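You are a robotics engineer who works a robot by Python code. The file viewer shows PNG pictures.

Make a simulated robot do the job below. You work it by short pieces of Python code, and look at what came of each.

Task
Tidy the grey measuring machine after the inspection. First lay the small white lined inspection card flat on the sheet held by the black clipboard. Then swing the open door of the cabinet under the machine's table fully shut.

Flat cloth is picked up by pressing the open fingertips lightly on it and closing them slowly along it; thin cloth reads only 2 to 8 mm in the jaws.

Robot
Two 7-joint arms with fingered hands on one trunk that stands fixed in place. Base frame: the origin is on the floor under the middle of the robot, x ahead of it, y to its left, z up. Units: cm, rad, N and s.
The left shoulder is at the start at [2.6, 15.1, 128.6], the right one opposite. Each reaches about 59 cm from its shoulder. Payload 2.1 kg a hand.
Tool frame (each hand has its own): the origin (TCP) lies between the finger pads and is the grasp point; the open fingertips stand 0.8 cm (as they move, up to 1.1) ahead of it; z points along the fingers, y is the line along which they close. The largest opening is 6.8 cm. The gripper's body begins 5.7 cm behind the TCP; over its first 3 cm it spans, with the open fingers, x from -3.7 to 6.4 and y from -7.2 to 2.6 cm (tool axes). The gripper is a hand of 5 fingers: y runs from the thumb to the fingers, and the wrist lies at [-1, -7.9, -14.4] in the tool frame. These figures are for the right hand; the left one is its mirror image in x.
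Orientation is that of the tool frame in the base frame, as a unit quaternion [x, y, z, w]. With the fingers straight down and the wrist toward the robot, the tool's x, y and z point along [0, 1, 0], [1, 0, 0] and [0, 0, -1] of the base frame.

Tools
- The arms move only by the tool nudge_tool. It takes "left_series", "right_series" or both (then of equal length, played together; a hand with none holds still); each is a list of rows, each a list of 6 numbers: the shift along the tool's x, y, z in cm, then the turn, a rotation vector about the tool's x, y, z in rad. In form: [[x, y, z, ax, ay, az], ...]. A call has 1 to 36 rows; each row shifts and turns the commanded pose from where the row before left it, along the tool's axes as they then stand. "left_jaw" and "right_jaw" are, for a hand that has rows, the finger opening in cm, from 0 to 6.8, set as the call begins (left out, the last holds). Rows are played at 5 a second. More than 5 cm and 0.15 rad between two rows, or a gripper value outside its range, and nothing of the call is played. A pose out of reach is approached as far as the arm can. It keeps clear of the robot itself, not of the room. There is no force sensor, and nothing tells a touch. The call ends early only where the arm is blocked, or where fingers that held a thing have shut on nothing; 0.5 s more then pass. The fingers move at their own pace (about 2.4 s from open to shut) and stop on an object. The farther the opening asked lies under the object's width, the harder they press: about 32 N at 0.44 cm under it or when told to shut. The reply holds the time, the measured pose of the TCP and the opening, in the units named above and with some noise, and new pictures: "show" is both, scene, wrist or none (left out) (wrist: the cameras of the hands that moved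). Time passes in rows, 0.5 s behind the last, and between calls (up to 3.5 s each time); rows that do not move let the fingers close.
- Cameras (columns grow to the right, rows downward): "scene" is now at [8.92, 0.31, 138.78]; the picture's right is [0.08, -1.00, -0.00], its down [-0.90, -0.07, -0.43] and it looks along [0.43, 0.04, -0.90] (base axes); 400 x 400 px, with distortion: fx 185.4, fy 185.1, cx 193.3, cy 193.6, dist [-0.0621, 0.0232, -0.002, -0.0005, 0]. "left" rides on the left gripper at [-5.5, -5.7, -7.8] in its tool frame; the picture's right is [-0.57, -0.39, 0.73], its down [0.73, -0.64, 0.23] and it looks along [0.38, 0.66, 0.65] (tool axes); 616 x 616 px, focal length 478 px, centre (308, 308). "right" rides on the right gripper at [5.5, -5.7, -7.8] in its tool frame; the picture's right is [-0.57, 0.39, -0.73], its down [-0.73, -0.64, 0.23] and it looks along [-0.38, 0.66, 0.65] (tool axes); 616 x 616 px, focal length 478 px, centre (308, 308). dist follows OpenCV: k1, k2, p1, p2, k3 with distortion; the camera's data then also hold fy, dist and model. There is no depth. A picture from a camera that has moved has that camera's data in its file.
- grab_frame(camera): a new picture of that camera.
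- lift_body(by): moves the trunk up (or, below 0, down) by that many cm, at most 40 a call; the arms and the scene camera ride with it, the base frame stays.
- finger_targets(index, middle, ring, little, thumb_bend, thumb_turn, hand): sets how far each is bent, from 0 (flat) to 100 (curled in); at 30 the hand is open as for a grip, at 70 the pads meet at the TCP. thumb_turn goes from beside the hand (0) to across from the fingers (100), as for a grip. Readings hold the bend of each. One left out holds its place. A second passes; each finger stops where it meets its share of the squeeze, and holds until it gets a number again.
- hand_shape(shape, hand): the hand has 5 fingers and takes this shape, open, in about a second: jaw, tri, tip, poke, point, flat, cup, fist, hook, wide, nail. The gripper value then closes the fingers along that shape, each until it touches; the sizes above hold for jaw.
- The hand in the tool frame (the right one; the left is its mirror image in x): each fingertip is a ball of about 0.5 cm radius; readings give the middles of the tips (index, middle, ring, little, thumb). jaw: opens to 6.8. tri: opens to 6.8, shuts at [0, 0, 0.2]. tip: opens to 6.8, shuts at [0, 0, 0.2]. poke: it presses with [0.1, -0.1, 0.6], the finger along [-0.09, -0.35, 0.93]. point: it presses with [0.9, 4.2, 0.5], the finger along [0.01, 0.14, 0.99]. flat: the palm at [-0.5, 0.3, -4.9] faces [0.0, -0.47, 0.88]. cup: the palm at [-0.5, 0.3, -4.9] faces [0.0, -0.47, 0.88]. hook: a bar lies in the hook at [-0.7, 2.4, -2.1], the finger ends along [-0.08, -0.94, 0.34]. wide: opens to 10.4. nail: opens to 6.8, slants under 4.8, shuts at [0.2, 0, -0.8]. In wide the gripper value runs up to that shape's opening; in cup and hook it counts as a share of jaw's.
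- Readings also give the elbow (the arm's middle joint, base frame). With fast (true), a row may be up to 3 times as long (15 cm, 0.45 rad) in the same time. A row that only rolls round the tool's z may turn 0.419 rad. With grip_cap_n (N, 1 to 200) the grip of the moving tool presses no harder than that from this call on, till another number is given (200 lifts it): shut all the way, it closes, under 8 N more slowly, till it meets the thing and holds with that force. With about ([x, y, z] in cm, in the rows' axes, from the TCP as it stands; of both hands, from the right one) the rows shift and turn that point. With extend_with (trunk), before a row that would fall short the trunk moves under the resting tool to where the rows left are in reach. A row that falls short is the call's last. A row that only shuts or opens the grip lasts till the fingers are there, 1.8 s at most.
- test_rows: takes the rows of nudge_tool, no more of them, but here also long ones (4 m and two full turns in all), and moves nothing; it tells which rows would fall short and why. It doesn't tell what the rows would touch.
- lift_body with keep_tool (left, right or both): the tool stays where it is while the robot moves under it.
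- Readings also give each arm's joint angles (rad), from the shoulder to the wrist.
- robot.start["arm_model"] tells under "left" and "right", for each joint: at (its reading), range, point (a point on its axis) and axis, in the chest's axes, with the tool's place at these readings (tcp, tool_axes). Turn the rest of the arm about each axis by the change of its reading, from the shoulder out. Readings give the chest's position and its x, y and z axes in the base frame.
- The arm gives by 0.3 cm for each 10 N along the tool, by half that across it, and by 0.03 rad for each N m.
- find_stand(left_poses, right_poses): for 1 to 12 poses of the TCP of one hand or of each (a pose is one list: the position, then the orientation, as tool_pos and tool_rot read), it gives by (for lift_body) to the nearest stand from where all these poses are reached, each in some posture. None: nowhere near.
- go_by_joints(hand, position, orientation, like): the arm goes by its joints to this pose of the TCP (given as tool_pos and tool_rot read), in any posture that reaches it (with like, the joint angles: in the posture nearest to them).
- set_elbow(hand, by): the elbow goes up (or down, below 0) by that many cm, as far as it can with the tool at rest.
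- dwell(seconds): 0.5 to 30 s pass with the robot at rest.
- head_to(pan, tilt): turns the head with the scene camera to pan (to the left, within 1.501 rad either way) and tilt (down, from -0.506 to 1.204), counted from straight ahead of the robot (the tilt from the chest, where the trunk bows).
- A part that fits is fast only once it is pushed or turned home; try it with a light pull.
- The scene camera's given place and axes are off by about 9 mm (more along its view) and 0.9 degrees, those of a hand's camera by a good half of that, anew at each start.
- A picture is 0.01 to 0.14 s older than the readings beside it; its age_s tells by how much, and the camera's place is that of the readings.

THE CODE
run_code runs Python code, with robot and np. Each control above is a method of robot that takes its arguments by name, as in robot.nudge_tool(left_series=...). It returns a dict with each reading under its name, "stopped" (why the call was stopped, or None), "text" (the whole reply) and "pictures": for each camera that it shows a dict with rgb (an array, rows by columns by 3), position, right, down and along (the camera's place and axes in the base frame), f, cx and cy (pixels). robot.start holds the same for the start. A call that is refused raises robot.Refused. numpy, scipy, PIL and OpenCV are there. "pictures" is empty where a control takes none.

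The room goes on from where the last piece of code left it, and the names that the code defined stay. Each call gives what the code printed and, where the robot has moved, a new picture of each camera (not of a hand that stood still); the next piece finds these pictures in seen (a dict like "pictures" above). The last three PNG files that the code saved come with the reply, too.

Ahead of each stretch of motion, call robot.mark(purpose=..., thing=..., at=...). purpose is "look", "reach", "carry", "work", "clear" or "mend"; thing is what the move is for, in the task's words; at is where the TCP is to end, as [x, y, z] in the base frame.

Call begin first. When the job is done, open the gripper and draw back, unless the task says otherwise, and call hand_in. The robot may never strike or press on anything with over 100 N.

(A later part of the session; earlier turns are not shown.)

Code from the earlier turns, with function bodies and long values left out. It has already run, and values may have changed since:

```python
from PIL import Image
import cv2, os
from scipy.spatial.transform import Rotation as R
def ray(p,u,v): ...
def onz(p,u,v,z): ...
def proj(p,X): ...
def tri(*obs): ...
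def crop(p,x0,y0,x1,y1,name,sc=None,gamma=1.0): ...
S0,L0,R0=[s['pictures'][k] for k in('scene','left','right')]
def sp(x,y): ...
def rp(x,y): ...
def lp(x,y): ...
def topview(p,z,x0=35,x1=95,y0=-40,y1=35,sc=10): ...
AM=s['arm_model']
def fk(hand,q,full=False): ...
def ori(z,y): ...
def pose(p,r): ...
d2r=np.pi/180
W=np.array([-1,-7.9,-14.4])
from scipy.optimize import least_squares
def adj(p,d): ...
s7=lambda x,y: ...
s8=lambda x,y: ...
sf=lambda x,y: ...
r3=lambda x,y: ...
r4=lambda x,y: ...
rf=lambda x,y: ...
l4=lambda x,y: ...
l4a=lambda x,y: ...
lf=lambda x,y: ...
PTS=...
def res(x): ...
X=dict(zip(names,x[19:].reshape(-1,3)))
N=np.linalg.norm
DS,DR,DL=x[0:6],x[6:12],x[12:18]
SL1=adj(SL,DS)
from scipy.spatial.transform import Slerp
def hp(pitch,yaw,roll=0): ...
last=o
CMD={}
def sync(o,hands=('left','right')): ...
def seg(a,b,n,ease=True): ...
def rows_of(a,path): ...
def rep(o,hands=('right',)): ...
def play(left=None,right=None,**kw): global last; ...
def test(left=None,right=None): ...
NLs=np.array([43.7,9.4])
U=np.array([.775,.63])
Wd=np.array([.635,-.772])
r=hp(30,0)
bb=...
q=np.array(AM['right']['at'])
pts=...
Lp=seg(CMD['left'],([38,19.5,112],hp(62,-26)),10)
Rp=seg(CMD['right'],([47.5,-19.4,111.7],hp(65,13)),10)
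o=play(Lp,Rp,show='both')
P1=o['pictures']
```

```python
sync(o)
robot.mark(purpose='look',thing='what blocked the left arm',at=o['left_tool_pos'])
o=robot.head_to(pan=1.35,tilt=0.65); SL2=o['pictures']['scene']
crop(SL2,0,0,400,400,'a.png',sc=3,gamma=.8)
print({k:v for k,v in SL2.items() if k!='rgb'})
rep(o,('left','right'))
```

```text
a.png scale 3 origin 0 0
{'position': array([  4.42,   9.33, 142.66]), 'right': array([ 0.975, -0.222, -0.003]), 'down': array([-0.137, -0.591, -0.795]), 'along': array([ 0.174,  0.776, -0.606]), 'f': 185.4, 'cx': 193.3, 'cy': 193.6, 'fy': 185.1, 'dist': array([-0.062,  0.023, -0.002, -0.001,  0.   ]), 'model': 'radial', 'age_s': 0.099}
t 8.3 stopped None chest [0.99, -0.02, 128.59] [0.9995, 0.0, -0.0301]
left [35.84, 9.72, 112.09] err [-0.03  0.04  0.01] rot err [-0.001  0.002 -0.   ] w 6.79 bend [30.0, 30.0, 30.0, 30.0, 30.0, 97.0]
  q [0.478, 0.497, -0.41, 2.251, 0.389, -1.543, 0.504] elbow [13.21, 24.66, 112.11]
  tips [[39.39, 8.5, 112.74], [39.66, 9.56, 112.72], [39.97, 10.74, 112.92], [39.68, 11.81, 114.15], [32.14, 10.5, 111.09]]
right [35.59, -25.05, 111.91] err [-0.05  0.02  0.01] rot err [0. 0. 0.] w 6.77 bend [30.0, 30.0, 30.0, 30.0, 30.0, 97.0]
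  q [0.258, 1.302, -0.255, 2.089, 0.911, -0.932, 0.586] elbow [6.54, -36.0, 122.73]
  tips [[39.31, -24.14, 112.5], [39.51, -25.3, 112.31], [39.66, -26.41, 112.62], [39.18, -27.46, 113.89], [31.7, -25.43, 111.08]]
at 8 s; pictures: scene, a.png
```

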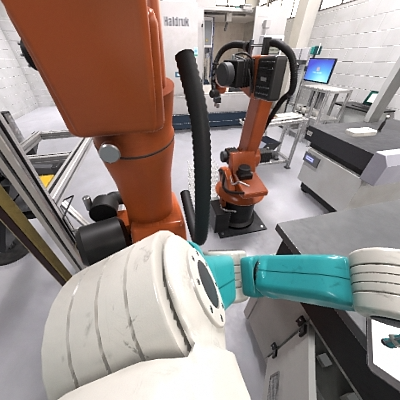

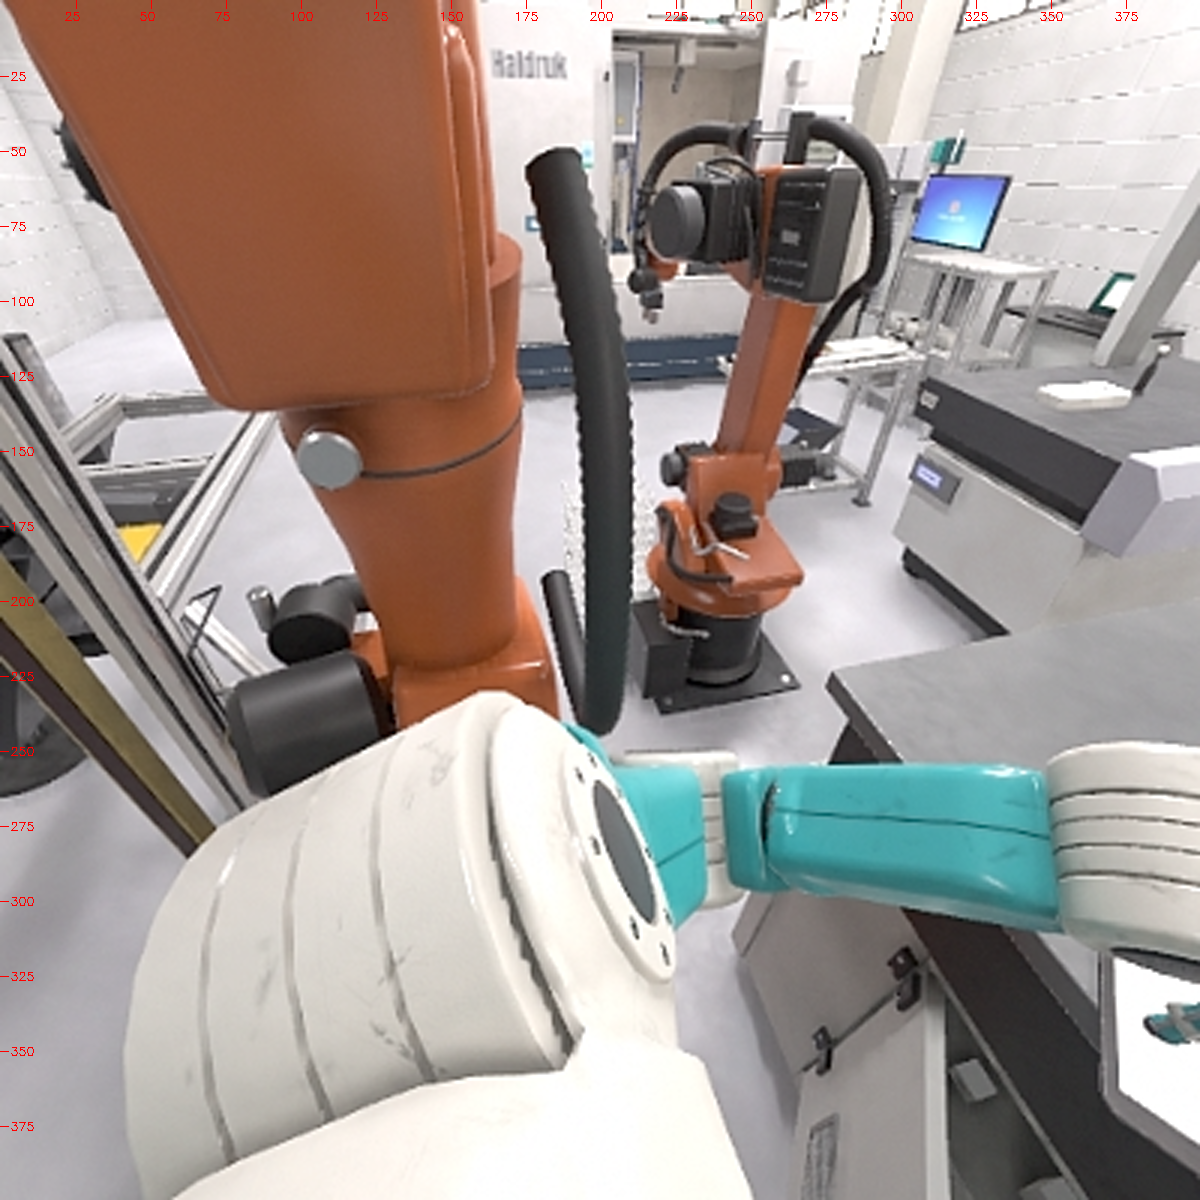

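```python
SL2a=adj(SL2,DS)
print('hose low end',tri((SL1,70.5,96.5),(SL2a,184,192.3)))
print('block',tri((SL1,67,109.6),(SL2a,174.5,193)))
print('far plate screw (check z~2)',tri((SL1,1135/6-.5,747/6-.5),(SL2a,786/3-.5,678/3-.5)))
def curve(pts,n=200):
    pts=np.array(pts,float);t=np.linspace(0,len(pts)-1,n)
    return np.stack([np.interp(t,np.arange(len(pts)),pts[:,i]) for i in (0,1)],1)
c2=curve([(555,160),(578,250),(598,350),(607,450),(608,550),(607,650),(602,720)])/3-.5
for u,v in [(180,0),(300,200),(415,400),(520,570),(610,720)]:
    best=min((tri((SL1,u/6-.5,v/6-.5),(SL2a,*c)) for c in c2),key=lambda a:a[1][0])
    print('hose',best)
c2=curve([(520,300),(522,400),(517,480),(514,560),(517,640)])/3-.5
for u,v in [(0,95),(110,270),(215,440),(330,610)]:
    best=min((tri((SL1,u/6-.5,v/6-.5),(SL2a,*c)) for c in c2),key=lambda a:a[1][0])
    print('link',best)
for n,(u,v) in {'hose bend':(600,732),'motor':(300,700),'block near':(480,680),'elbow outer':(700,753)}.items():
    print(n,[onz(SL2a,u/3,v/3,z).round(0) for z in (112,100,90,80,70,60)])
P,Rm,pts=fk('left',o['left_joint angles'],True)
Cp=np.array(o['chest position']);Ca=np.array(o['chest axes']).T
print([(Cp+Ca@p).round(1) for p in pts],Cp+Ca@P)
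print(proj(SL2a,[Cp+Ca@p for p in pts])*3)
```

```text
hose low end (array([  9.546,  41.113, 117.54 ]), [0.22, 0.22])
block (array([  8.402,  52.624, 108.792]), [0.04, 0.04])
far plate screw (check z~2) (array([ 92.158, 109.376,  13.   ]), [0.31, 0.31])
hose (array([ 10.863,  33.285, 131.056]), [0.02, 0.02])
hose (array([ 10.77 ,  32.554, 128.903]), [0.02, 0.02])
hose (array([ 10.591,  31.469, 126.143]), [0.0, 0.0])
hose (array([ 10.965,  32.627, 121.795]), [0.02, 0.02])
hose (array([ 11.197,  33.183, 116.867]), [0.0, 0.0])
link (array([  8.42 ,  46.969, 126.922]), [0.01, 0.01])
link (array([  7.942,  46.068, 124.224]), [0.01, 0.01])
link (array([  7.485,  45.979, 120.49 ]), [0.0, 0.0])
link (array([  7.269,  49.829, 113.216]), [0.01, 0.01])
hose bend [array([ 10.,  31., 112.]), array([ 13.,  40., 100.]), array([15., 47., 90.]), array([17., 54., 80.]), array([19., 61., 70.]), array([21., 69., 60.])]
motor [array([ -9.,  38., 112.]), array([-15.,  50., 100.]), array([-19.,  59.,  90.]), array([-24.,  69.,  80.]), array([-28.,  79.,  70.]), array([-33.,  88.,  60.])]
block near [array([  3.,  37., 112.]), array([  3.,  49., 100.]), array([ 2., 58., 90.]), array([ 2., 67., 80.]), array([ 2., 77., 70.]), array([ 1., 86., 60.])]
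elbow outer [array([ 16.,  28., 112.]), array([ 21.,  36., 100.]), array([25., 42., 90.]), array([29., 48., 80.]), array([33., 54., 70.]), array([37., 60., 60.])]
[array([  2.6,   9.4, 128.5]), array([  2.6,  15.3, 128.5]), array([  5.2,  18.4, 123.4]), array([ 13.3,  24.8, 111.8]), array([ 18.5,  21.5, 115. ]), array([ 24.9,  13.6, 124.3]), array([ 29. ,  12.6, 120.8])] [ 35.474   9.958 112.213]
[[ 474.131 1334.289]
 [ 454.475  904.624]
 [ 548.236  855.573]
 [ 675.342  811.183]
 [ 799.113  814.587]
 [1164.7    839.494]
 [1221.153  887.879]]
at 8 s; pictures: none, as the robot has not moved
```

```python
robot.mark(purpose='mend',thing='left elbow clear of the neighbouring hose',at=o['left_tool_pos'])
o=robot.set_elbow(hand='left',by=-2.8)
rep(o,('left','right'))
print(o['text'][-400:])
```

```text
t 9.2 stopped None chest [0.92, -0.11, 128.73] [0.9996, 0.0, -0.03]
left [35.85, 9.42, 112.15] err [-0.02 -0.26  0.07] rot err [-0.001  0.002 -0.   ] w 6.79 bend [30.0, 30.0, 30.0, 30.0, 30.0, 97.0]
  q [0.389, 0.241, -0.227, 2.25, 0.269, -1.635, 0.234] elbow [12.41, 19.35, 109.71]
  tips [[39.4, 8.2, 112.8], [39.67, 9.26, 112.78], [39.98, 10.44, 112.98], [39.69, 11.51, 114.21], [32.15, 10.2, 111.15]]
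right [35.57, -25.04, 111.96] err [-0.07  0.03  0.06] rot err [0. 0. 0.] w 6.77 bend [30.0, 30.0, 30.0, 30.0, 30.0, 97.0]
  q [0.257, 1.302, -0.255, 2.087, 0.909, -0.932, 0.586] elbow [6.54, -36.0, 122.73]
  tips [[39.29, -24.13, 112.55], [39.49, -25.29, 112.36], [39.64, -26.4, 112.67], [39.16, -27.45, 113.94], [31.68, -25.42, 111.13]]
.51, 3.84, 0.19], [-0.67, 3.87, 0.38], [-1.78, 3.97, 0.07], [-2.76, 3.65, -1.3], [0.03, -4.0, 0.02]]
right_joint angles: [0.257, 1.302, -0.255, 2.087, 0.909, -0.932, 0.586]
right_elbow: [6.54, -36.0, 122.73]
trunk travel left (down, up): [-52.4, 37.9]
chest position: [0.92, -0.11, 128.73]
chest axes: [[0.9996, 0.0, -0.03], [0.0, 1.0, 0.0015], [0.03, -0.0015, 0.9996]]
head pan, tilt: [1.347, 0.651]
at 9 s; pictures: scene
```

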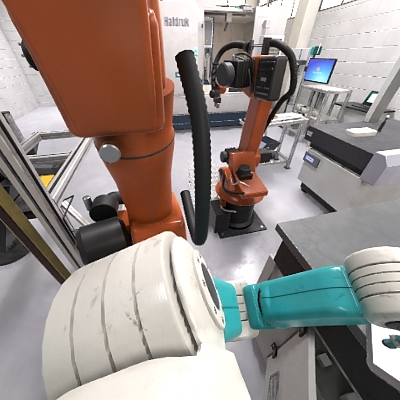

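```python
sync(o)
robot.mark(purpose='reach',thing='inspection card',at=[47.5,-19.4,95])
o=robot.head_to(pan=-0.2,tilt=0.75)
Lp=seg(CMD['left'],([33.6,8.5,111.7],hp(82,-13)),5)
Rp=seg(CMD['right'],([47.5,-19.4,111.7],hp(65,13)),5)
o=play(Lp,Rp,show='both'); P2=o['pictures'];O2=o
```

```text
t 13.4 stopped None chest [1.0, -0.14, 128.59] [0.9995, 0.0001, -0.0307]
left [33.34, 8.88, 111.66] err [-0.26  0.38 -0.04] rot err [ 0.003 -0.002  0.005] w 6.79 bend [30.0, 30.0, 30.0, 30.0, 30.0, 97.0]
  q [0.394, 0.234, -0.293, 2.323, 0.239, -1.799, 0.265] elbow [12.7, 19.48, 109.46]
  tips [[36.91, 7.6, 111.94], [37.2, 8.66, 111.95], [37.53, 9.82, 112.19], [37.36, 10.83, 113.5], [29.58, 9.74, 111.02]]
right [47.37, -19.29, 111.75] err [-0.13  0.11  0.05] rot err [ 0.004  0.002 -0.002] w 6.77 bend [30.0, 30.0, 30.0, 30.0, 30.0, 97.0]
  q [0.731, 0.74, -0.524, 1.573, 0.726, -0.813, 0.232] elbow [15.32, -29.12, 116.84]
  tips [[50.73, -18.01, 113.2], [51.1, -19.13, 113.03], [51.31, -20.22, 113.35], [50.68, -21.38, 114.46], [43.83, -20.06, 110.05]]
at 13 s; pictures: scene, right, left
```

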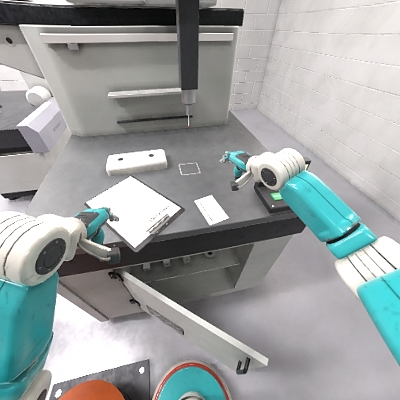

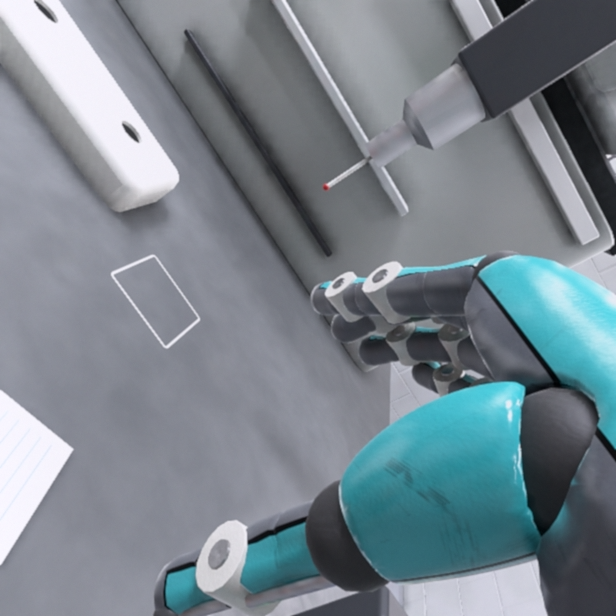

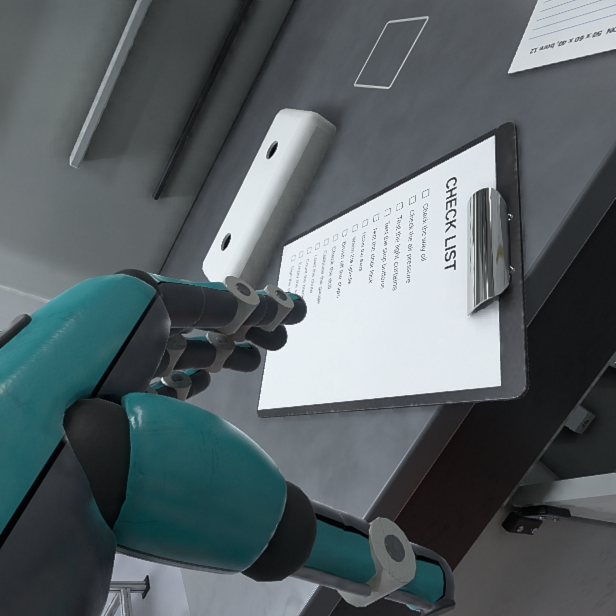

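```python
from scipy.ndimage import map_coordinates, gaussian_filter
def gray(p): return (p['rgb'].astype(float).mean(2)/255)**2.2
def fitline(p,a,b,ridge=False,w=4,t0=.12,t1=.88):
    g=gaussian_filter(gray(p),.6);a=np.array(a,float);b=np.array(b,float);d=(b-a)/N(b-a);n=np.array([-d[1],d[0]])
    ss=np.arange(-w,w+.01,.25);pts=[]
    for t in np.linspace(t0,t1,30):
        c=a+(b-a)*t;q=c+ss[:,None]*n
        if q.min()<1 or q.max()>g.shape[0]-2: continue
        v=map_coordinates(g,[q[:,1],q[:,0]],order=1)
        e=(v-np.median(v)) if ridge else np.abs(np.gradient(v))
        e=np.clip(e-.4*e.max(),0,None)
        pts.append(c+n*(e@ss)/e.sum())
    pts=np.array(pts);vx,vy,x0,y0=cv2.fitLine(pts.astype(np.float32),cv2.DIST_HUBER,0.3,.001,.001).ravel()
    return np.cross([x0,y0,1],[x0+vx,y0+vy,1])
def corner(p,c,a,b,ridge=False,w=4):
    x=np.cross(fitline(p,c,a,ridge,w),fitline(p,c,b,ridge,w));x=x[:2]/x[2]
    if N(x-c)>2.5: print('moved',c,x)
    return x
OBS=[];VIEWS={}
def addv(vn,p): VIEWS[vn]=p
def poly(vn,pts,ridge=False,closed=True,w=4):
    p=VIEWS[vn];n=len(pts)
    for i,(nm,c) in enumerate(pts):
        if nm: OBS.append((vn,nm,corner(p,np.array(c,float),pts[i-1][1],pts[(i+1)%n][1],ridge,w),.4))
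for k,p in dict(R0=R0,L0=L0,S0=S0,R1=P1['right'],L1=P1['left'],S1=P1['scene'],R2=P2['right'],L2=P2['left'],S2=P2['scene']).items(): addv(k,p)
poly('R0',[(None,(149,0)),('cNL',(91,60.5)),('cNR',(173.7,140)),('cFR',(228.7,60)),(None,(177,0))])
poly('R0',[(None,(277.5,0)),('qNR',(287.5,14.5)),(None,(313,0))],True,w=3)
poly('R1',[('cNL',(-10,257)),('cNR',(92,336.5)),('cFR',(163,233)),('cFL',(92.5,164.5))])
poly('R1',[('qNL',(182.5,108)),('qNR',(229,176.5)),('qFR',(256,158)),('qFL',(216,98))],True)
poly('R2',[('qNL',(111,273)),('qNR',(166,347)),('qFR',(199,319.5)),('qFL',(154,255))],True)
poly('R2',[(None,(0,388)),('cFR',(73,449.5)),(None,(0,565))])
poly('L0',[(None,(520,0)),('cFL',(482.5,68)),(None,(615,82.5))])
poly('L0',[(None,(345.5,0)),('qFL',(334.5,19)),('qNL',(367,37.5)),(None,(393,0))],True)
poly('L0',[(None,(229,272)),('sFR',(245,195)),('sNR',(456.5,140.3)),(None,(449,200))],w=3)
poly('L0',[(None,(424,335)),('sNL',(413.8,403.7)),(None,(265,371.5))],w=3)
poly('L1',[('qNL',(442,114.5)),('qNR',(486,45.5)),('qFR',(443,49.5)),('qFL',(404.5,111.5))],True)
poly('L1',[(None,(615,12)),('cFL',(573,102)),(None,(615,95))])
poly('L1',[(None,(558.5,345)),('sNL',(559.5,431)),('sFL',(285.5,434.5)),(None,(305,345))],w=3)
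poly('L1',[(None,(305,345)),('sFR',(322,268)),('sNR',(556.5,164.5)),(None,(557,212))],w=3)
poly('L2',[('qNL',(389,87.5)),('qNR',(428,16.5)),('qFR',(388,21)),('qFL',(353.5,85))],True)
poly('L2',[(None,(539,0)),('cFL',(508,73)),(None,(615,47.5))])
poly('L2',[(None,(499,310)),('sNL',(500.5,385.5)),('sFL',(257.5,409.5)),(None,(265,360))],w=3)
poly('L2',[(None,(277,280)),('sFR',(283,246)),('sNR',(494.5,135)),(None,(495.5,183))],w=3)
for n in ('cNL','cNR','cFR','qNR','qNL','qFL','sNR','sNL'):
    OBS.append(('S0',n,np.array(PTS[n][0][0][1:]),.7))
poly('S1',[('cNL',(167,148)),('cNR',(184,136.5)),('cFR',(161.5,117)),('cFL',(144.5,127.5))],w=3)
poly('S2',[('cNL',(209,225)),('cNR',(228.5,217.5)),('cFR',(211,194.5)),('cFL',(194,200.5))],w=3)
def blob(p,u,v,f,r=6):
    im=p['rgb'][v-r:v+r+1,u-r:u+r+1].astype(float);e=f(im);e=np.clip(e-.5*e.max(),0,None)
    yy,xx=np.mgrid[v-r:v+r+1,u-r:u+r+1];return np.array([(e*xx).sum(),(e*yy).sum()])/e.sum()
red=lambda im:im[...,0]-im[...,1]
OBS.append(('R1','probe',blob(VIEWS['R1'],369,23,red),.5));OBS.append(('R2','probe',blob(VIEWS['R2'],326,187,red),.5))
XI={k:X[k].copy() for k in('cNL','cNR','cFR','cFL','qNR','qNL','qFL','sNR','sNL','sFR')}
XI.update(qFR=np.array([86,-19,89.]),sFL=np.array([67,28,89.]),probe=tri((VIEWS['R1'],369,23),(VIEWS['R2'],326,187))[0])
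def BA():
    global DS,DR,DL,XB,ZT,DV
    nm=list(XI);vs=list(VIEWS)
    def un(x):
        return {'S':x[0:6],'R':x[6:12],'L':x[12:18]},x[18],x[19],x[20],dict(zip(vs,x[21:21+6*len(vs)].reshape(-1,6))),dict(zip(nm,x[21+6*len(vs):].reshape(-1,3)))
    def res(x):
        D,zt,dc,dsh,V,X=un(x);r=[]
        C={k:adj(VIEWS[k],D[k[0]]+V[k]) for k in vs}
        r+=list(D['S']/np.array([.55,.55,.9,.01,.01,.01]))
        for k in 'RL': r+=list(D[k]/np.array([.3,.3,.45,.006,.006,.006]))
        for k in vs: r+=list(V[k]/np.array([.04,.04,.04,.0015,.0015,.0015]))
        for vn,n,uv,sd in OBS: r+=list((proj(C[vn],X[n])[0]-uv)/sd)
        r+=[(dc-.1)/.05,(dsh-.35)/.1]
        for n in nm:
            if n[0] in 'cqs': r.append((X[n][2]-zt-{'c':dc,'q':0.02,'s':dsh}[n[0]])/.01)
        r+=list((X['cFL']-X['cFR']-X['cNL']+X['cNR'])[:2]/.02)+list((X['sFL']-X['sFR']-X['sNL']+X['sNR'])[:2]/.02)+list((X['qFL']-X['qFR']-X['qNL']+X['qNR'])[:2]/.02)
        r.append((X['cNR']-X['cNL'])@(X['cFR']-X['cNR'])/12.7/.02);r.append((X['sNR']-X['sNL'])@(X['sFR']-X['sNR'])/29.7/.02)
        return np.array(r)
    sol=least_squares(res,np.r_[np.zeros(18),90,.1,.35,np.zeros(6*len(vs)),np.ravel([XI[n] for n in nm])],loss='soft_l1')
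    D,ZT,dc,dsh,DV,XB=un(sol.x);DS,DR,DL=D['S'],D['R'],D['L']
    sd=np.sqrt(np.diag(np.linalg.inv(sol.jac.T@sol.jac)))
    print('cost',sol.cost,'n',len(sol.fun),'zt',ZT,sd[18],dc,dsh);print(D,sd[6:12])
    for n in nm: print(n,XB[n])
    print('card',N(XB['cNL']-XB['cNR']),N(XB['cFR']-XB['cNR']),'sheet',N(XB['sNL']-XB['sNR']),N(XB['sFR']-XB['sNR']))
BA()
```

```text
cost 17.151152537423613 n 212 zt 90.33866081356412 0.31536055531763707 0.12210127135118365 0.38598906795000876
{'S': array([ 0.315,  0.359,  1.097, -0.011,  0.007, -0.001]), 'R': array([ 0.103, -0.106, -0.258,  0.001,  0.001,  0.001]), 'L': array([-0.302, -0.182, -0.825,  0.007,  0.01 ,  0.001])} [0.201 0.234 0.207 0.004 0.003 0.003]
cNL [ 47.068 -15.627  90.461]
cNR [ 48.795 -22.996  90.46 ]
cFR [ 61.129 -20.103  90.462]
cFL [ 59.401 -12.733  90.461]
qNR [ 75.936 -19.083  90.358]
qNL [ 75.959 -10.771  90.358]
qFL [ 84.274 -10.786  90.359]
sNR [56.497 -7.347 90.724]
sNL [43.394  8.764 90.725]
sFR [79.262 11.167 90.726]
qFR [ 84.249 -19.099  90.358]
sFL [66.157 27.278 90.724]
probe [ 81.053 -14.926 110.177]
card 7.568790481657806 12.669077546149941 sheet 20.766826551742625 29.342495050858055
at 13 s; pictures: none, as the robot has not moved
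```

```python
robot.mark(purpose='reach',thing='inspection card',at=[47.5,-19.4,95])
o=robot.lift_body(by=-17)
rep(o,('left','right'));print(o['trunk travel left (down, up)'])
```

```text
t 16.0 stopped None chest [2.22, -0.07, 111.57] [0.9964, 0.0001, -0.0853]
left [33.45, 8.87, 94.69] err [ -0.15   0.37 -17.01] rot err [ 0.003 -0.002  0.005] w 6.79 bend [30.0, 30.0, 30.0, 30.0, 30.0, 97.0]
  q [0.438, 0.276, -0.321, 2.386, 0.257, -1.826, 0.323] elbow [13.59, 19.92, 92.59]
  tips [[37.02, 7.59, 94.97], [37.31, 8.65, 94.98], [37.64, 9.81, 95.22], [37.47, 10.82, 96.53], [29.69, 9.73, 94.05]]
right [47.29, -19.38, 94.81] err [ -0.21   0.02 -16.89] rot err [ 0.005  0.001 -0.002] w 6.77 bend [30.0, 30.0, 30.0, 30.0, 30.0, 97.0]
  q [0.693, 0.721, -0.401, 1.656, 0.705, -0.876, 0.194] elbow [15.62, -28.61, 98.61]
  tips [[50.65, -18.1, 96.26], [51.02, -19.22, 96.1], [51.22, -20.32, 96.42], [50.6, -21.47, 97.52], [43.76, -20.15, 93.1]]
[-35.4, 54.9]
at 16 s; pictures: scene, right, left
```

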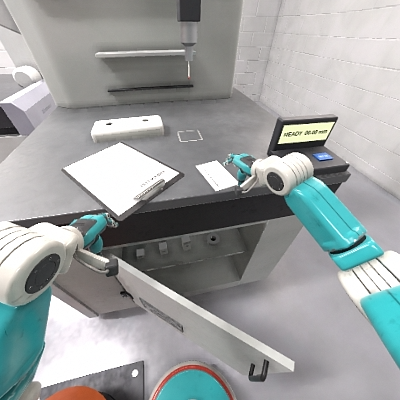

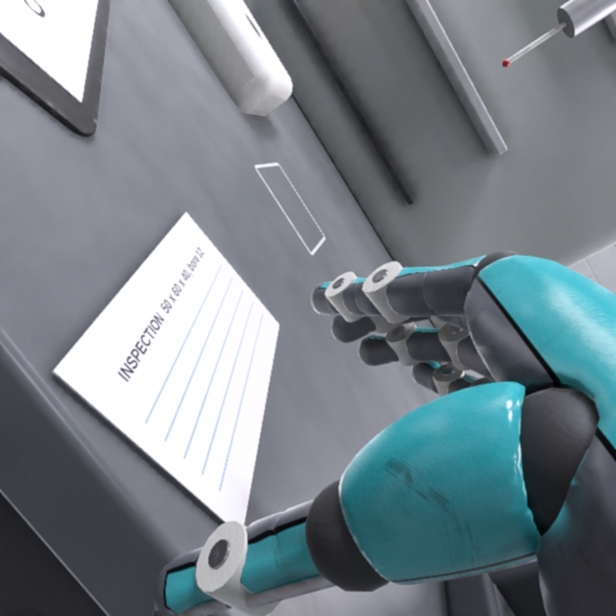

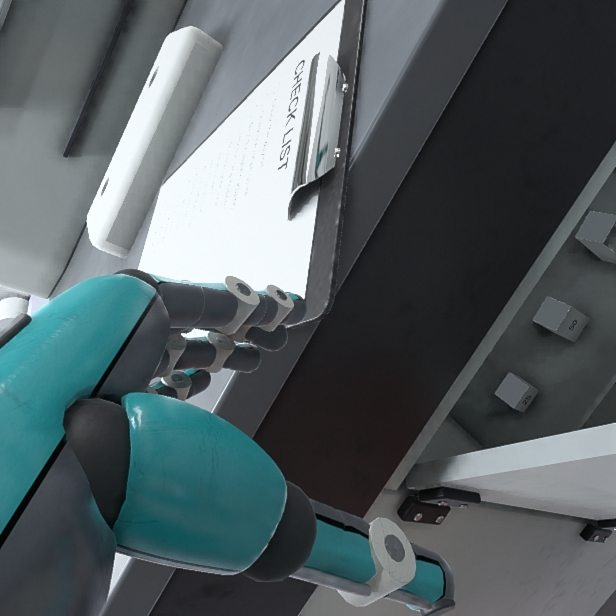

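```python
P3=dict(seen);O3=o
addv('R3',P3['right']);addv('L3',P3['left']);addv('S3',P3['scene'])
crop(P3['right'],30,340,130,440,'a.png',sc=10)
poly('R3',[(None,(245,515)),('cFR',(279.5,324.5)),('cFL',(186,212)),(None,(52.5,370))])
poly('R3',[(None,(186,212)),('cNL',(52.5,370)),(None,(224,520))])
poly('R3',[('qNL',(255.5,166)),('qNR',(312,253)),('qFR',(324.5,238)),('qFL',(277,163.5))],True,w=3)
OBS.append(('R3','probe',blob(VIEWS['R3'],506,63,red),.5))
poly('L3',[(None,(140,265)),('sFR',(160.5,185)),(None,(337,0))],w=3)
BA()
cam=lambda k:adj(VIEWS[k],{'S':DS,'R':DR,'L':DL}[k[0]]+DV[k])
Image.fromarray(topview(cam('R3'),ZT,42,66,-28,-4,40)).save('b.png')
crop(P3['scene'],100,240,310,400,'c.png',sc=6)
```

```text
a.png scale 10 origin 30 340
cost 21.247614282588273 n 248 zt 90.12180195482456 0.2243865528572508 0.1290720400187644 0.38961200808715096
{'S': array([ 0.3  ,  0.424,  1.062, -0.009,  0.008, -0.001]), 'R': array([ 0.127, -0.014, -0.148,  0.001,  0.003,  0.001]), 'L': array([-0.383, -0.179, -0.963,  0.006,  0.008,  0.001])} [0.195 0.206 0.173 0.003 0.002 0.002]
cNL [ 47.308 -15.745  90.251]
cNR [ 49.048 -23.158  90.251]
cFR [ 61.481 -20.241  90.252]
cFL [ 59.738 -12.83   90.251]
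qNR [ 76.466 -19.231  90.14 ]
qNL [ 76.502 -10.835  90.14 ]
qFL [ 84.935 -10.846  90.143]
sNR [56.801 -7.39  90.511]
sNL [43.531  8.902 90.512]
sFR [79.853 11.382 90.512]
qFR [ 84.898 -19.243  90.142]
sFL [66.583 27.675 90.511]
probe [ 80.549 -15.068 110.321]
card 7.614317245980885 12.770664672360292 sheet 21.01242667153405 29.72883733086384
c.png scale 6 origin 100 240
at 16 s; pictures: a.png, b.png, c.png
```

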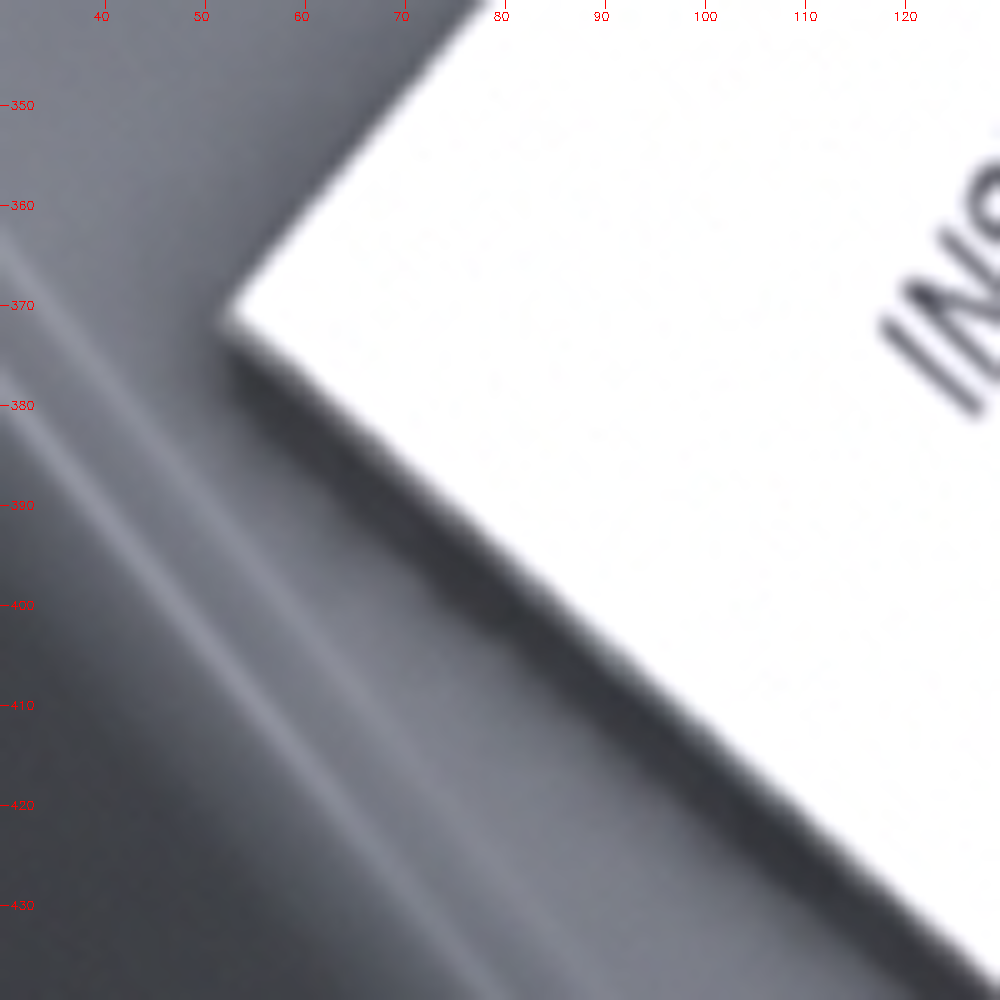

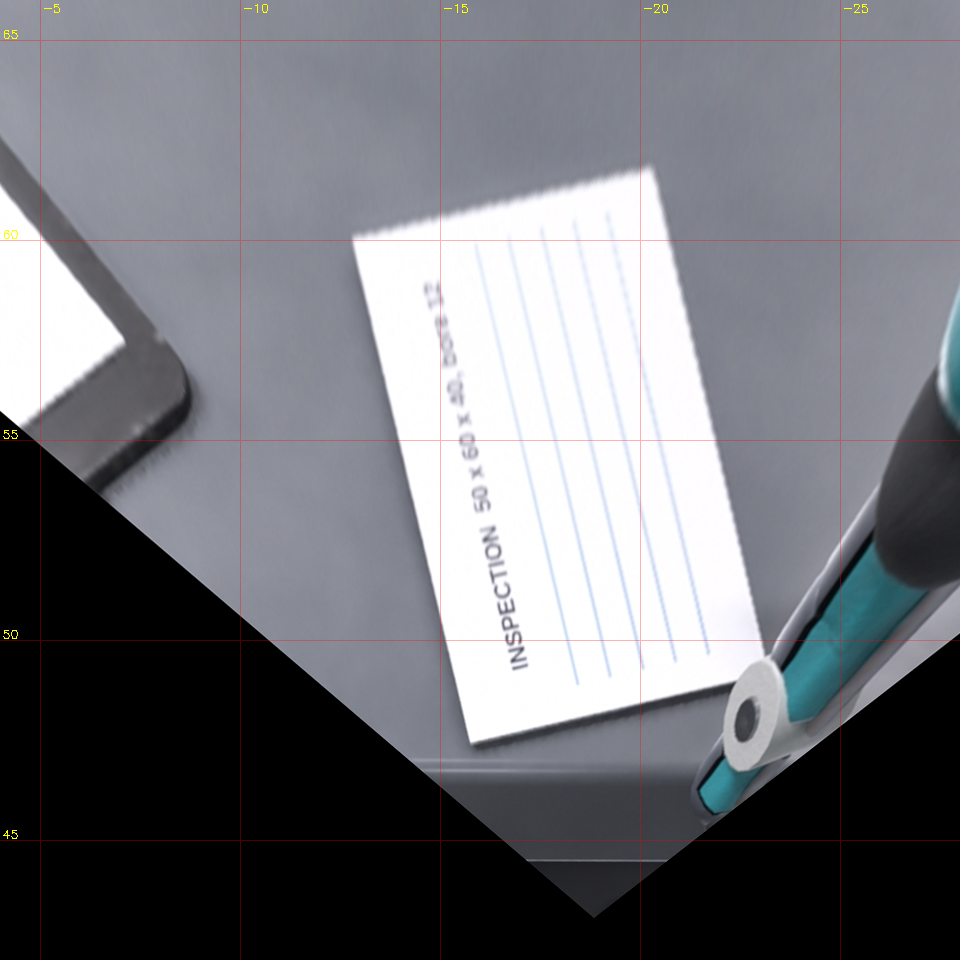

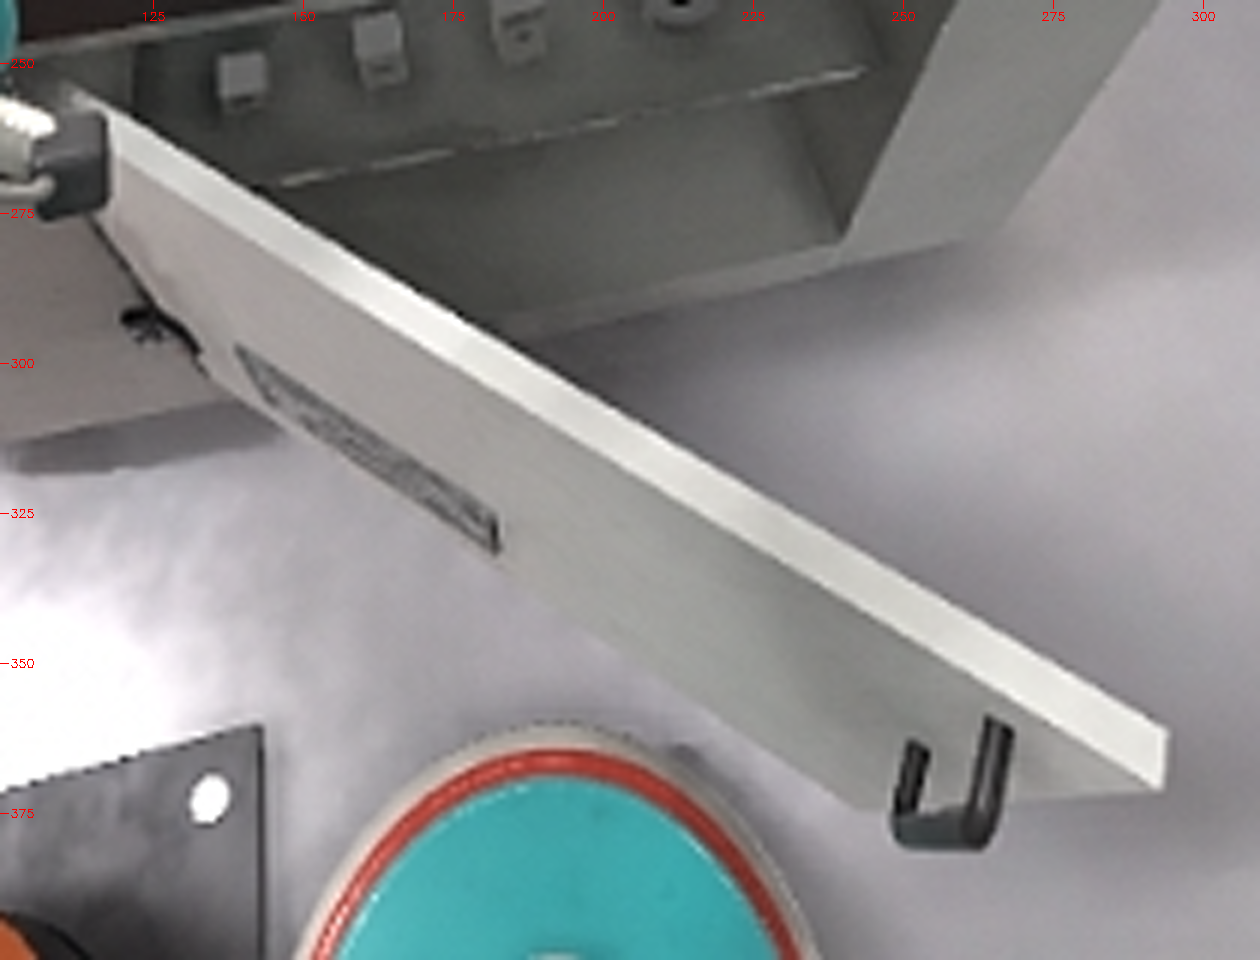

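```python
s6=lambda x,y:(cam('S3'),100+x/6-.5,240+y/6-.5)
print('door end outer',tri(s6(1163,792),(cam('S2'),266.5,365.5)),'inner',tri(s6(1168,730),(cam('S2'),268,359)))
for z in (65,66,67,68,69):
    print(z,onz(*s6(1163,792),z),onz(*s6(115,148),z),'L',onz(cam('L3'),409,488,z),onz(cam('L3'),615,517,z))
o=robot.lift_body(by=-18,keep_tool='right')
rep(o,('left','right'));print(o['trunk travel left (down, up)'])
```

```text
door end outer (array([  9.84 , -24.13 ,  69.188]), [0.01, 0.01]) inner (array([ 11.163, -25.334,  69.029]), [0.13, 0.13])
65 [  9.576 -25.813  65.   ] [45.167 15.827 65.   ] L [50.719 23.205 65.   ] [36.713 12.65  65.   ]
66 [  9.642 -25.413  66.   ] [44.626 15.517 66.   ] L [50.035 22.711 66.   ] [36.401 12.437 66.   ]
67 [  9.708 -25.012  67.   ] [44.085 15.207 67.   ] L [49.351 22.217 67.   ] [36.09  12.223 67.   ]
68 [  9.775 -24.612  68.   ] [43.543 14.897 68.   ] L [48.667 21.723 68.   ] [35.779 12.01  68.   ]
69 [  9.841 -24.211  69.   ] [43.002 14.587 69.   ] L [47.983 21.229 69.   ] [35.468 11.797 69.   ]
t 19.1 stopped None chest [4.46, -0.06, 93.57] [0.9816, 0.0001, -0.1908]
left [33.28, 8.89, 76.7] err [ -0.32   0.39 -35.  ] rot err [ 0.003 -0.002  0.005] w 6.79 bend [30.0, 30.0, 30.0, 30.0, 30.0, 97.0]
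  q [0.497, 0.304, -0.337, 2.51, 0.255, -1.887, 0.37] elbow [14.71, 20.64, 73.71]
  tips [[36.85, 7.61, 76.98], [37.14, 8.67, 76.99], [37.47, 9.83, 77.23], [37.3, 10.84, 78.54], [29.52, 9.75, 76.06]]
right [47.3, -19.39, 94.92] err [ -0.2    0.01 -16.78] rot err [ 0.002 -0.004 -0.003] w 6.77 bend [30.0, 30.0, 30.0, 30.0, 30.0, 97.0]
  q [1.363, 0.731, -0.365, 1.723, 0.901, -1.464, 0.253] elbow [22.67, -28.93, 88.73]
  tips [[50.65, -18.11, 96.39], [51.02, -19.23, 96.23], [51.23, -20.32, 96.55], [50.59, -21.47, 97.65], [43.77, -20.16, 93.2]]
[-17.4, 72.9]
at 19 s; pictures: scene, left
```

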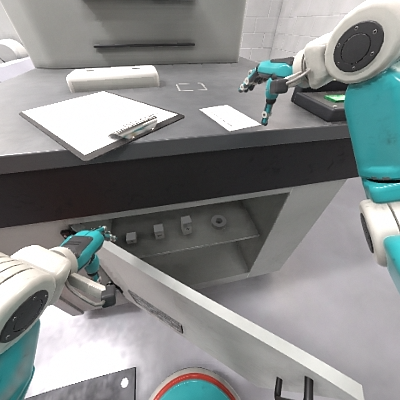

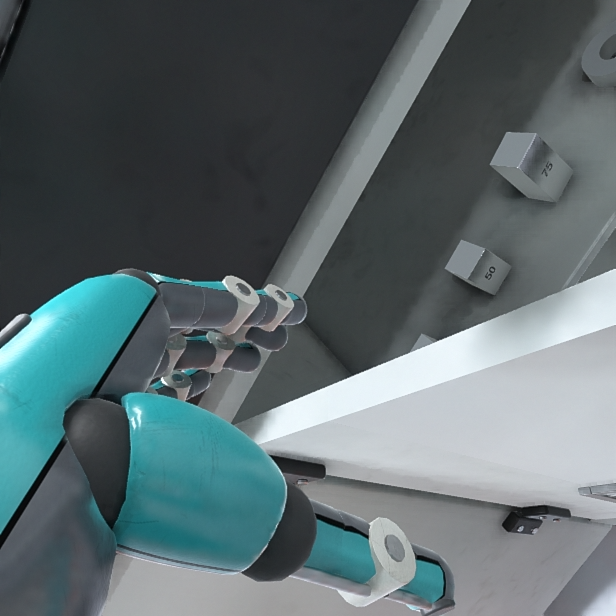

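```python
P4=dict(seen);sync(o)
cN=(XB['cNL']+XB['cNR'])/2;cd=XB['cFR']-XB['cNR'];cd[2]=0;cd/=N(cd)
TIP=np.array([-0.3,3.87,0.32])
def at(point,tool_pt,r): return (np.array(point,float)-r.apply(tool_pt),r)
r65=hp(65,13)
pc=cN+4.4*cd
a=at([pc[0],pc[1],91.3],TIP,r65);b=at([pc[0],pc[1],90.5],TIP,r65)
robot.mark(purpose='reach',thing='inspection card',at=b[0].tolist())
o=play(right=seg(CMD['right'],a,5)+seg(a,b,3,False),show='both');P5=o['pictures']
print(o['right_fingertips'])
crop(P5['right'],240,220,440,420,'a.png',sc=5)
```

```text
t 20.9 stopped None chest [4.42, -0.05, 93.59] [0.9817, 0.0001, -0.1903]
right [48.85, -18.9, 89.17] err [0.005 0.074 0.016] rot err [0.005 0.002 0.004] w 6.77 bend [30.0, 29.0, 30.0, 30.0, 30.0, 97.0]
  q [1.168, 0.728, -0.374, 1.73, 0.834, -1.288, 0.237] elbow [21.37, -28.85, 85.58]
  tips [[52.29, -17.85, 90.68], [52.53, -18.82, 90.6], [52.79, -19.81, 90.77], [52.17, -20.97, 91.87], [45.32, -19.69, 87.47]]
[[0.24, 3.89, 0.15], [-0.76, 3.87, 0.22], [-1.78, 3.97, 0.07], [-2.76, 3.65, -1.3], [0.03, -4.0, 0.02]]
a.png scale 5 origin 240 220
at 21 s; pictures: scene, right, a.png
```

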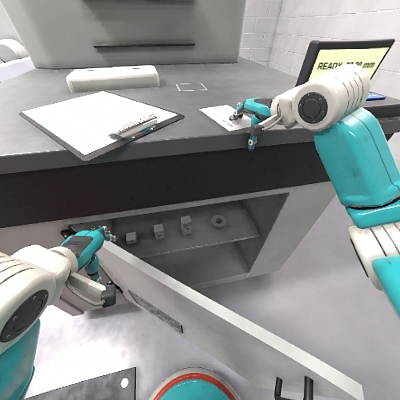

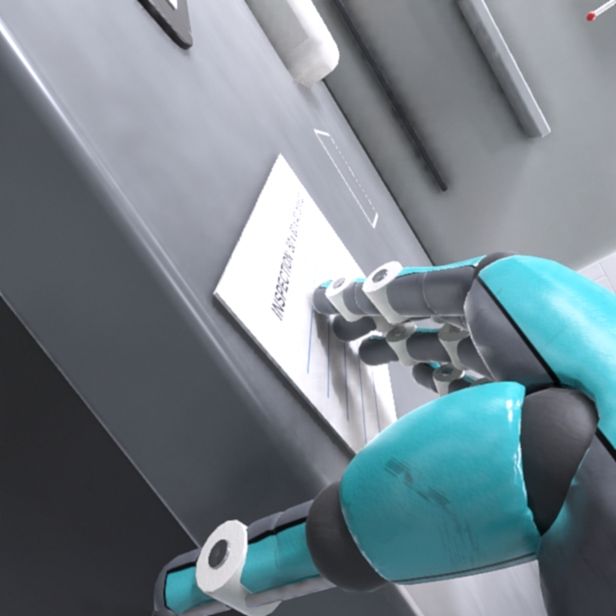

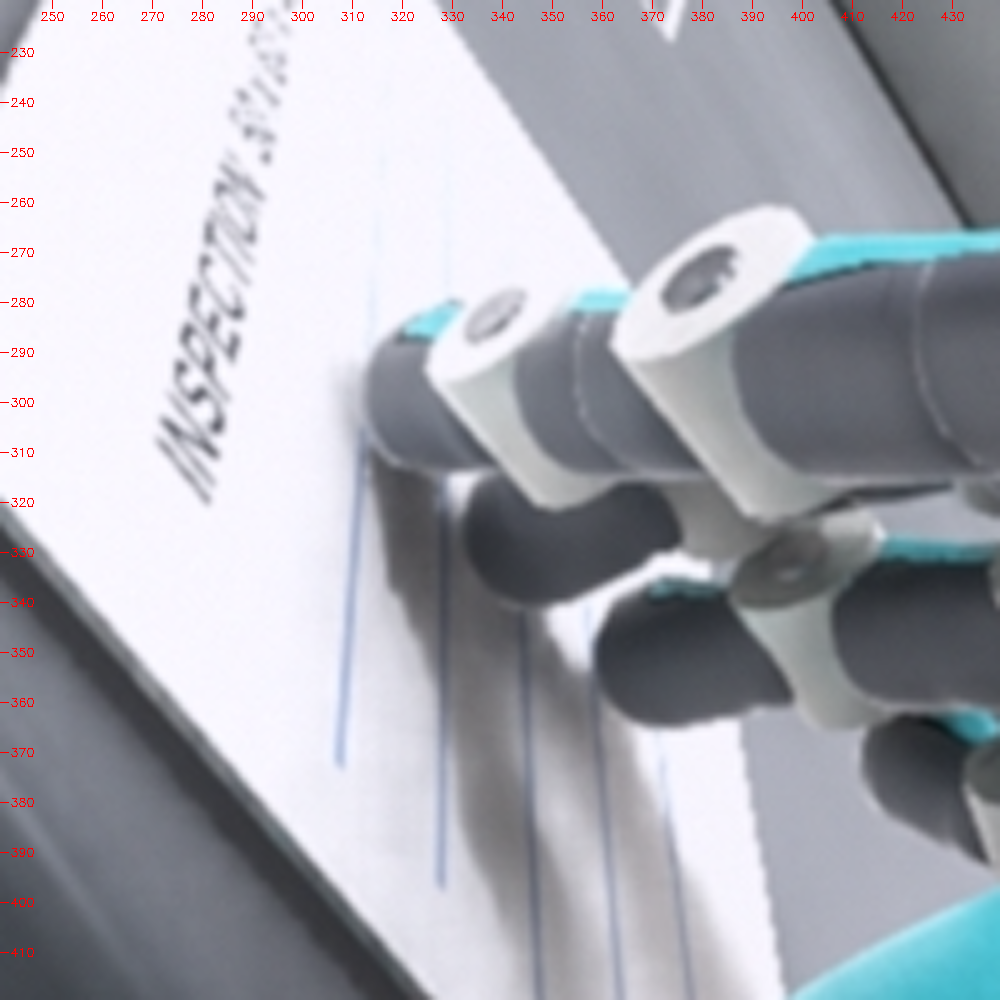

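```python
b2=(CMD['right'][0]+[0,0,-.08],r65)
e=(b2[0]-5.1*cd,r65)
robot.mark(purpose='work',thing='inspection card',at=e[0].tolist())
o=play(right=[b2]+seg(b2,e,8),show='both');P6=o['pictures']
Image.fromarray(topview(adj(P6['right'],DR),90.25,40,62,-28,-6,40)).save('b.png')
```

```text
t 23.1 stopped None chest [4.63, -0.05, 93.63] [0.9818, 0.0001, -0.1898]
right [43.82, -20.08, 89.06] err [-0.059  0.059 -0.014] rot err [ 0.004 -0.005  0.005] w 6.44 bend [31.0, 30.0, 30.0, 30.0, 30.0, 97.0]
  q [0.983, 0.894, -0.227, 2.014, 0.923, -1.335, 0.344] elbow [18.14, -31.89, 85.15]
  tips [[47.22, -18.9, 90.52], [47.53, -19.95, 90.42], [47.75, -20.99, 90.69], [47.12, -22.15, 91.79], [40.3, -20.87, 87.33]]
at 23 s; pictures: scene, right, b.png
```

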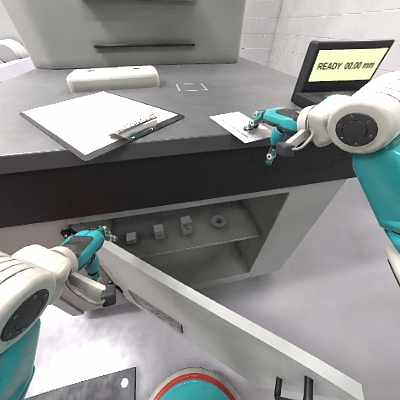

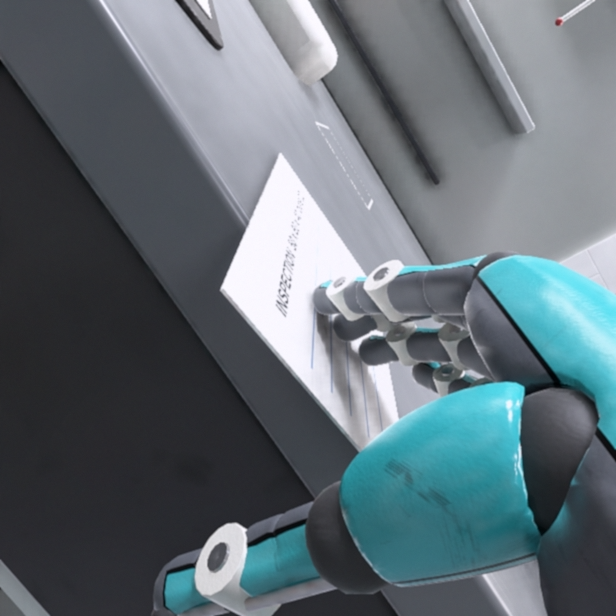

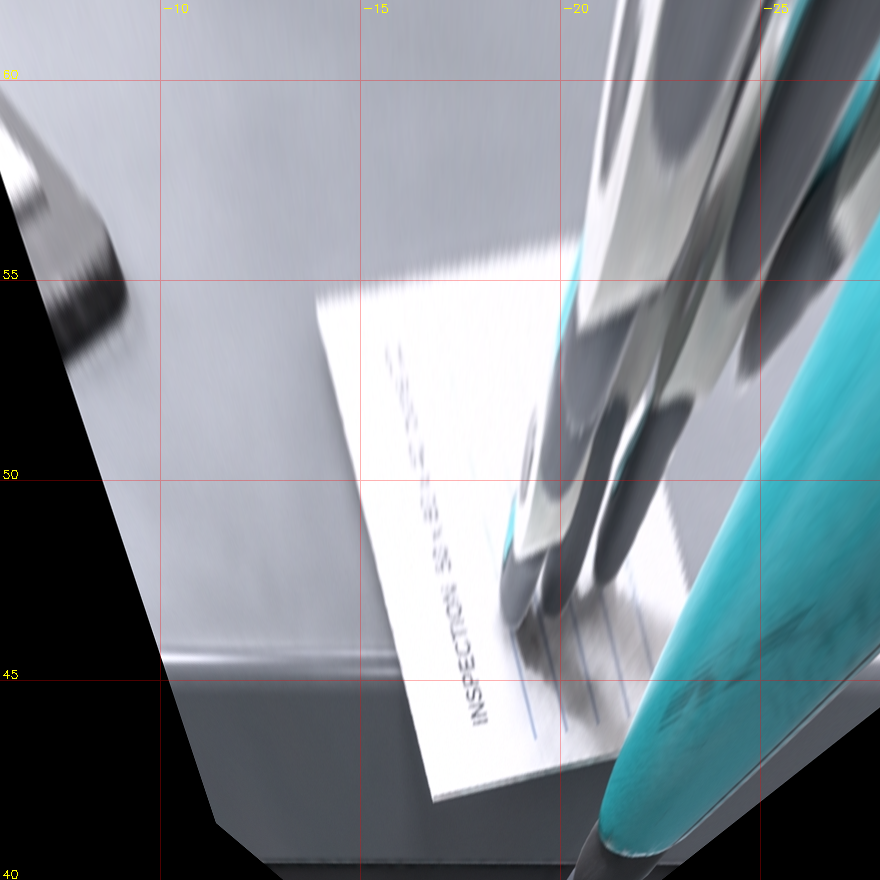

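```python
def chest(o): return np.array(o['chest position']),np.array(o['chest axes']).T
def swivel(pts):
    sh,el,wr=pts[1],pts[3],pts[5];a=(wr-sh)/N(wr-sh);dn=np.array([0,0,-1.]);dn-=a*(a@dn);dn/=N(dn);lf=np.cross(a,dn)
    e=el-sh;return np.arctan2(e@lf,e@dn)
def ik(hand,P,r,o,sw=None):
    Cp,Ca=chest(o);q0=np.array(o[hand+'_joint angles'])
    if sw is None: sw=swivel([Cp+Ca@p for p in fk(hand,q0,True)[2]])
    def f(q):
        p,Rm,pts=fk(hand,q,True)
        return np.r_[Cp+Ca@p-P,10*(R.from_matrix(Ca@Rm)*r.inv()).as_rotvec(),3*(swivel([Cp+Ca@p for p in pts])-sw)]
    so=least_squares(f,q0);pts=[Cp+Ca@p for p in fk(hand,so.x,True)[2]]
    return dict(q=so.x.round(2),cost=round(so.cost,3),elbow=pts[3].round(1),wrist=pts[5].round(1),sw=round(sw/d2r),ext=round(N(pts[5]-pts[1]),1))
Rc=adj(P6['right'],DR)
cNLp=corner(P6['right'],np.array([220.5,289.]),(280,152),(355,445));cFLp=corner(P6['right'],np.array([280.,152]),(220.5,289),(358,275))
for z in (90.1,90.15,90.2,90.25):
    A,B=onz(Rc,*cNLp,z),onz(Rc,*cFLp,z);print(z,A,B,N(A-B),np.arctan2(*(B-A)[1::-1])/d2r,'edge',onz(Rc,100,55,z-.2))
for pt in (0,8,15):
    print(pt,ik('right',np.array([44.4,-20.25,90.15]),hp(pt,13),o))
test(right=seg(CMD['right'],([44.4,-20.25,90.15],hp(8,13)),10))
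```

```text
90.1 [ 42.353 -16.806  90.1  ] [ 55.419 -13.702  90.1  ] 13.430248120801718 13.363516686224445 edge [ 44.487 -11.389  89.9  ]
90.15 [ 42.245 -16.802  90.15 ] [ 55.142 -13.738  90.15 ] 13.255644792389004 13.363516686224452 edge [ 44.358 -11.453  89.95 ]
90.2 [ 42.137 -16.798  90.2  ] [ 54.864 -13.775  90.2  ] 13.081041463976343 13.363516686224452 edge [ 44.23  -11.516  90.   ]
90.25 [ 42.029 -16.795  90.25 ] [ 54.586 -13.812  90.25 ] 12.906438135563683 13.363516686224454 edge [ 44.101 -11.579  90.05 ]
0 {'q': array([ 0.35,  0.7 , -0.11,  1.91,  1.  ,  0.31, -0.28]), 'cost': np.float64(0.0), 'elbow': array([ 11.4, -28.9,  77.2]), 'wrist': array([ 30.6, -24.5,  82.2]), 'sw': -45, 'ext': np.float64(28.4)}
8 {'q': array([ 0.33,  0.73, -0.05,  2.  , -1.41, -0.14,  2.18]), 'cost': np.float64(0.0), 'elbow': array([ 11.1, -29.5,  77.6]), 'wrist': array([ 29.7, -24.7,  84.3]), 'sw': -45, 'ext': np.float64(26.9)}
15 {'q': array([ 0.34,  0.76, -0.  ,  2.07, -0.08, -0.18,  0.89]), 'cost': np.float64(0.0), 'elbow': array([ 11.2, -30. ,  78.1]), 'wrist': array([ 29.1, -24.8,  86.2]), 'sw': -45, 'ext': np.float64(25.9)}
every row is in reach
right fingertips at the last pose, as now bent (base frame): [[45.1, -19.7, 93.8], [45.4, -20.7, 93.8], [45.4, -21.9, 93.9], [44.3, -23.1, 93.9], [44.0, -20.3, 86.1]]
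at 23 s; pictures: scene
```

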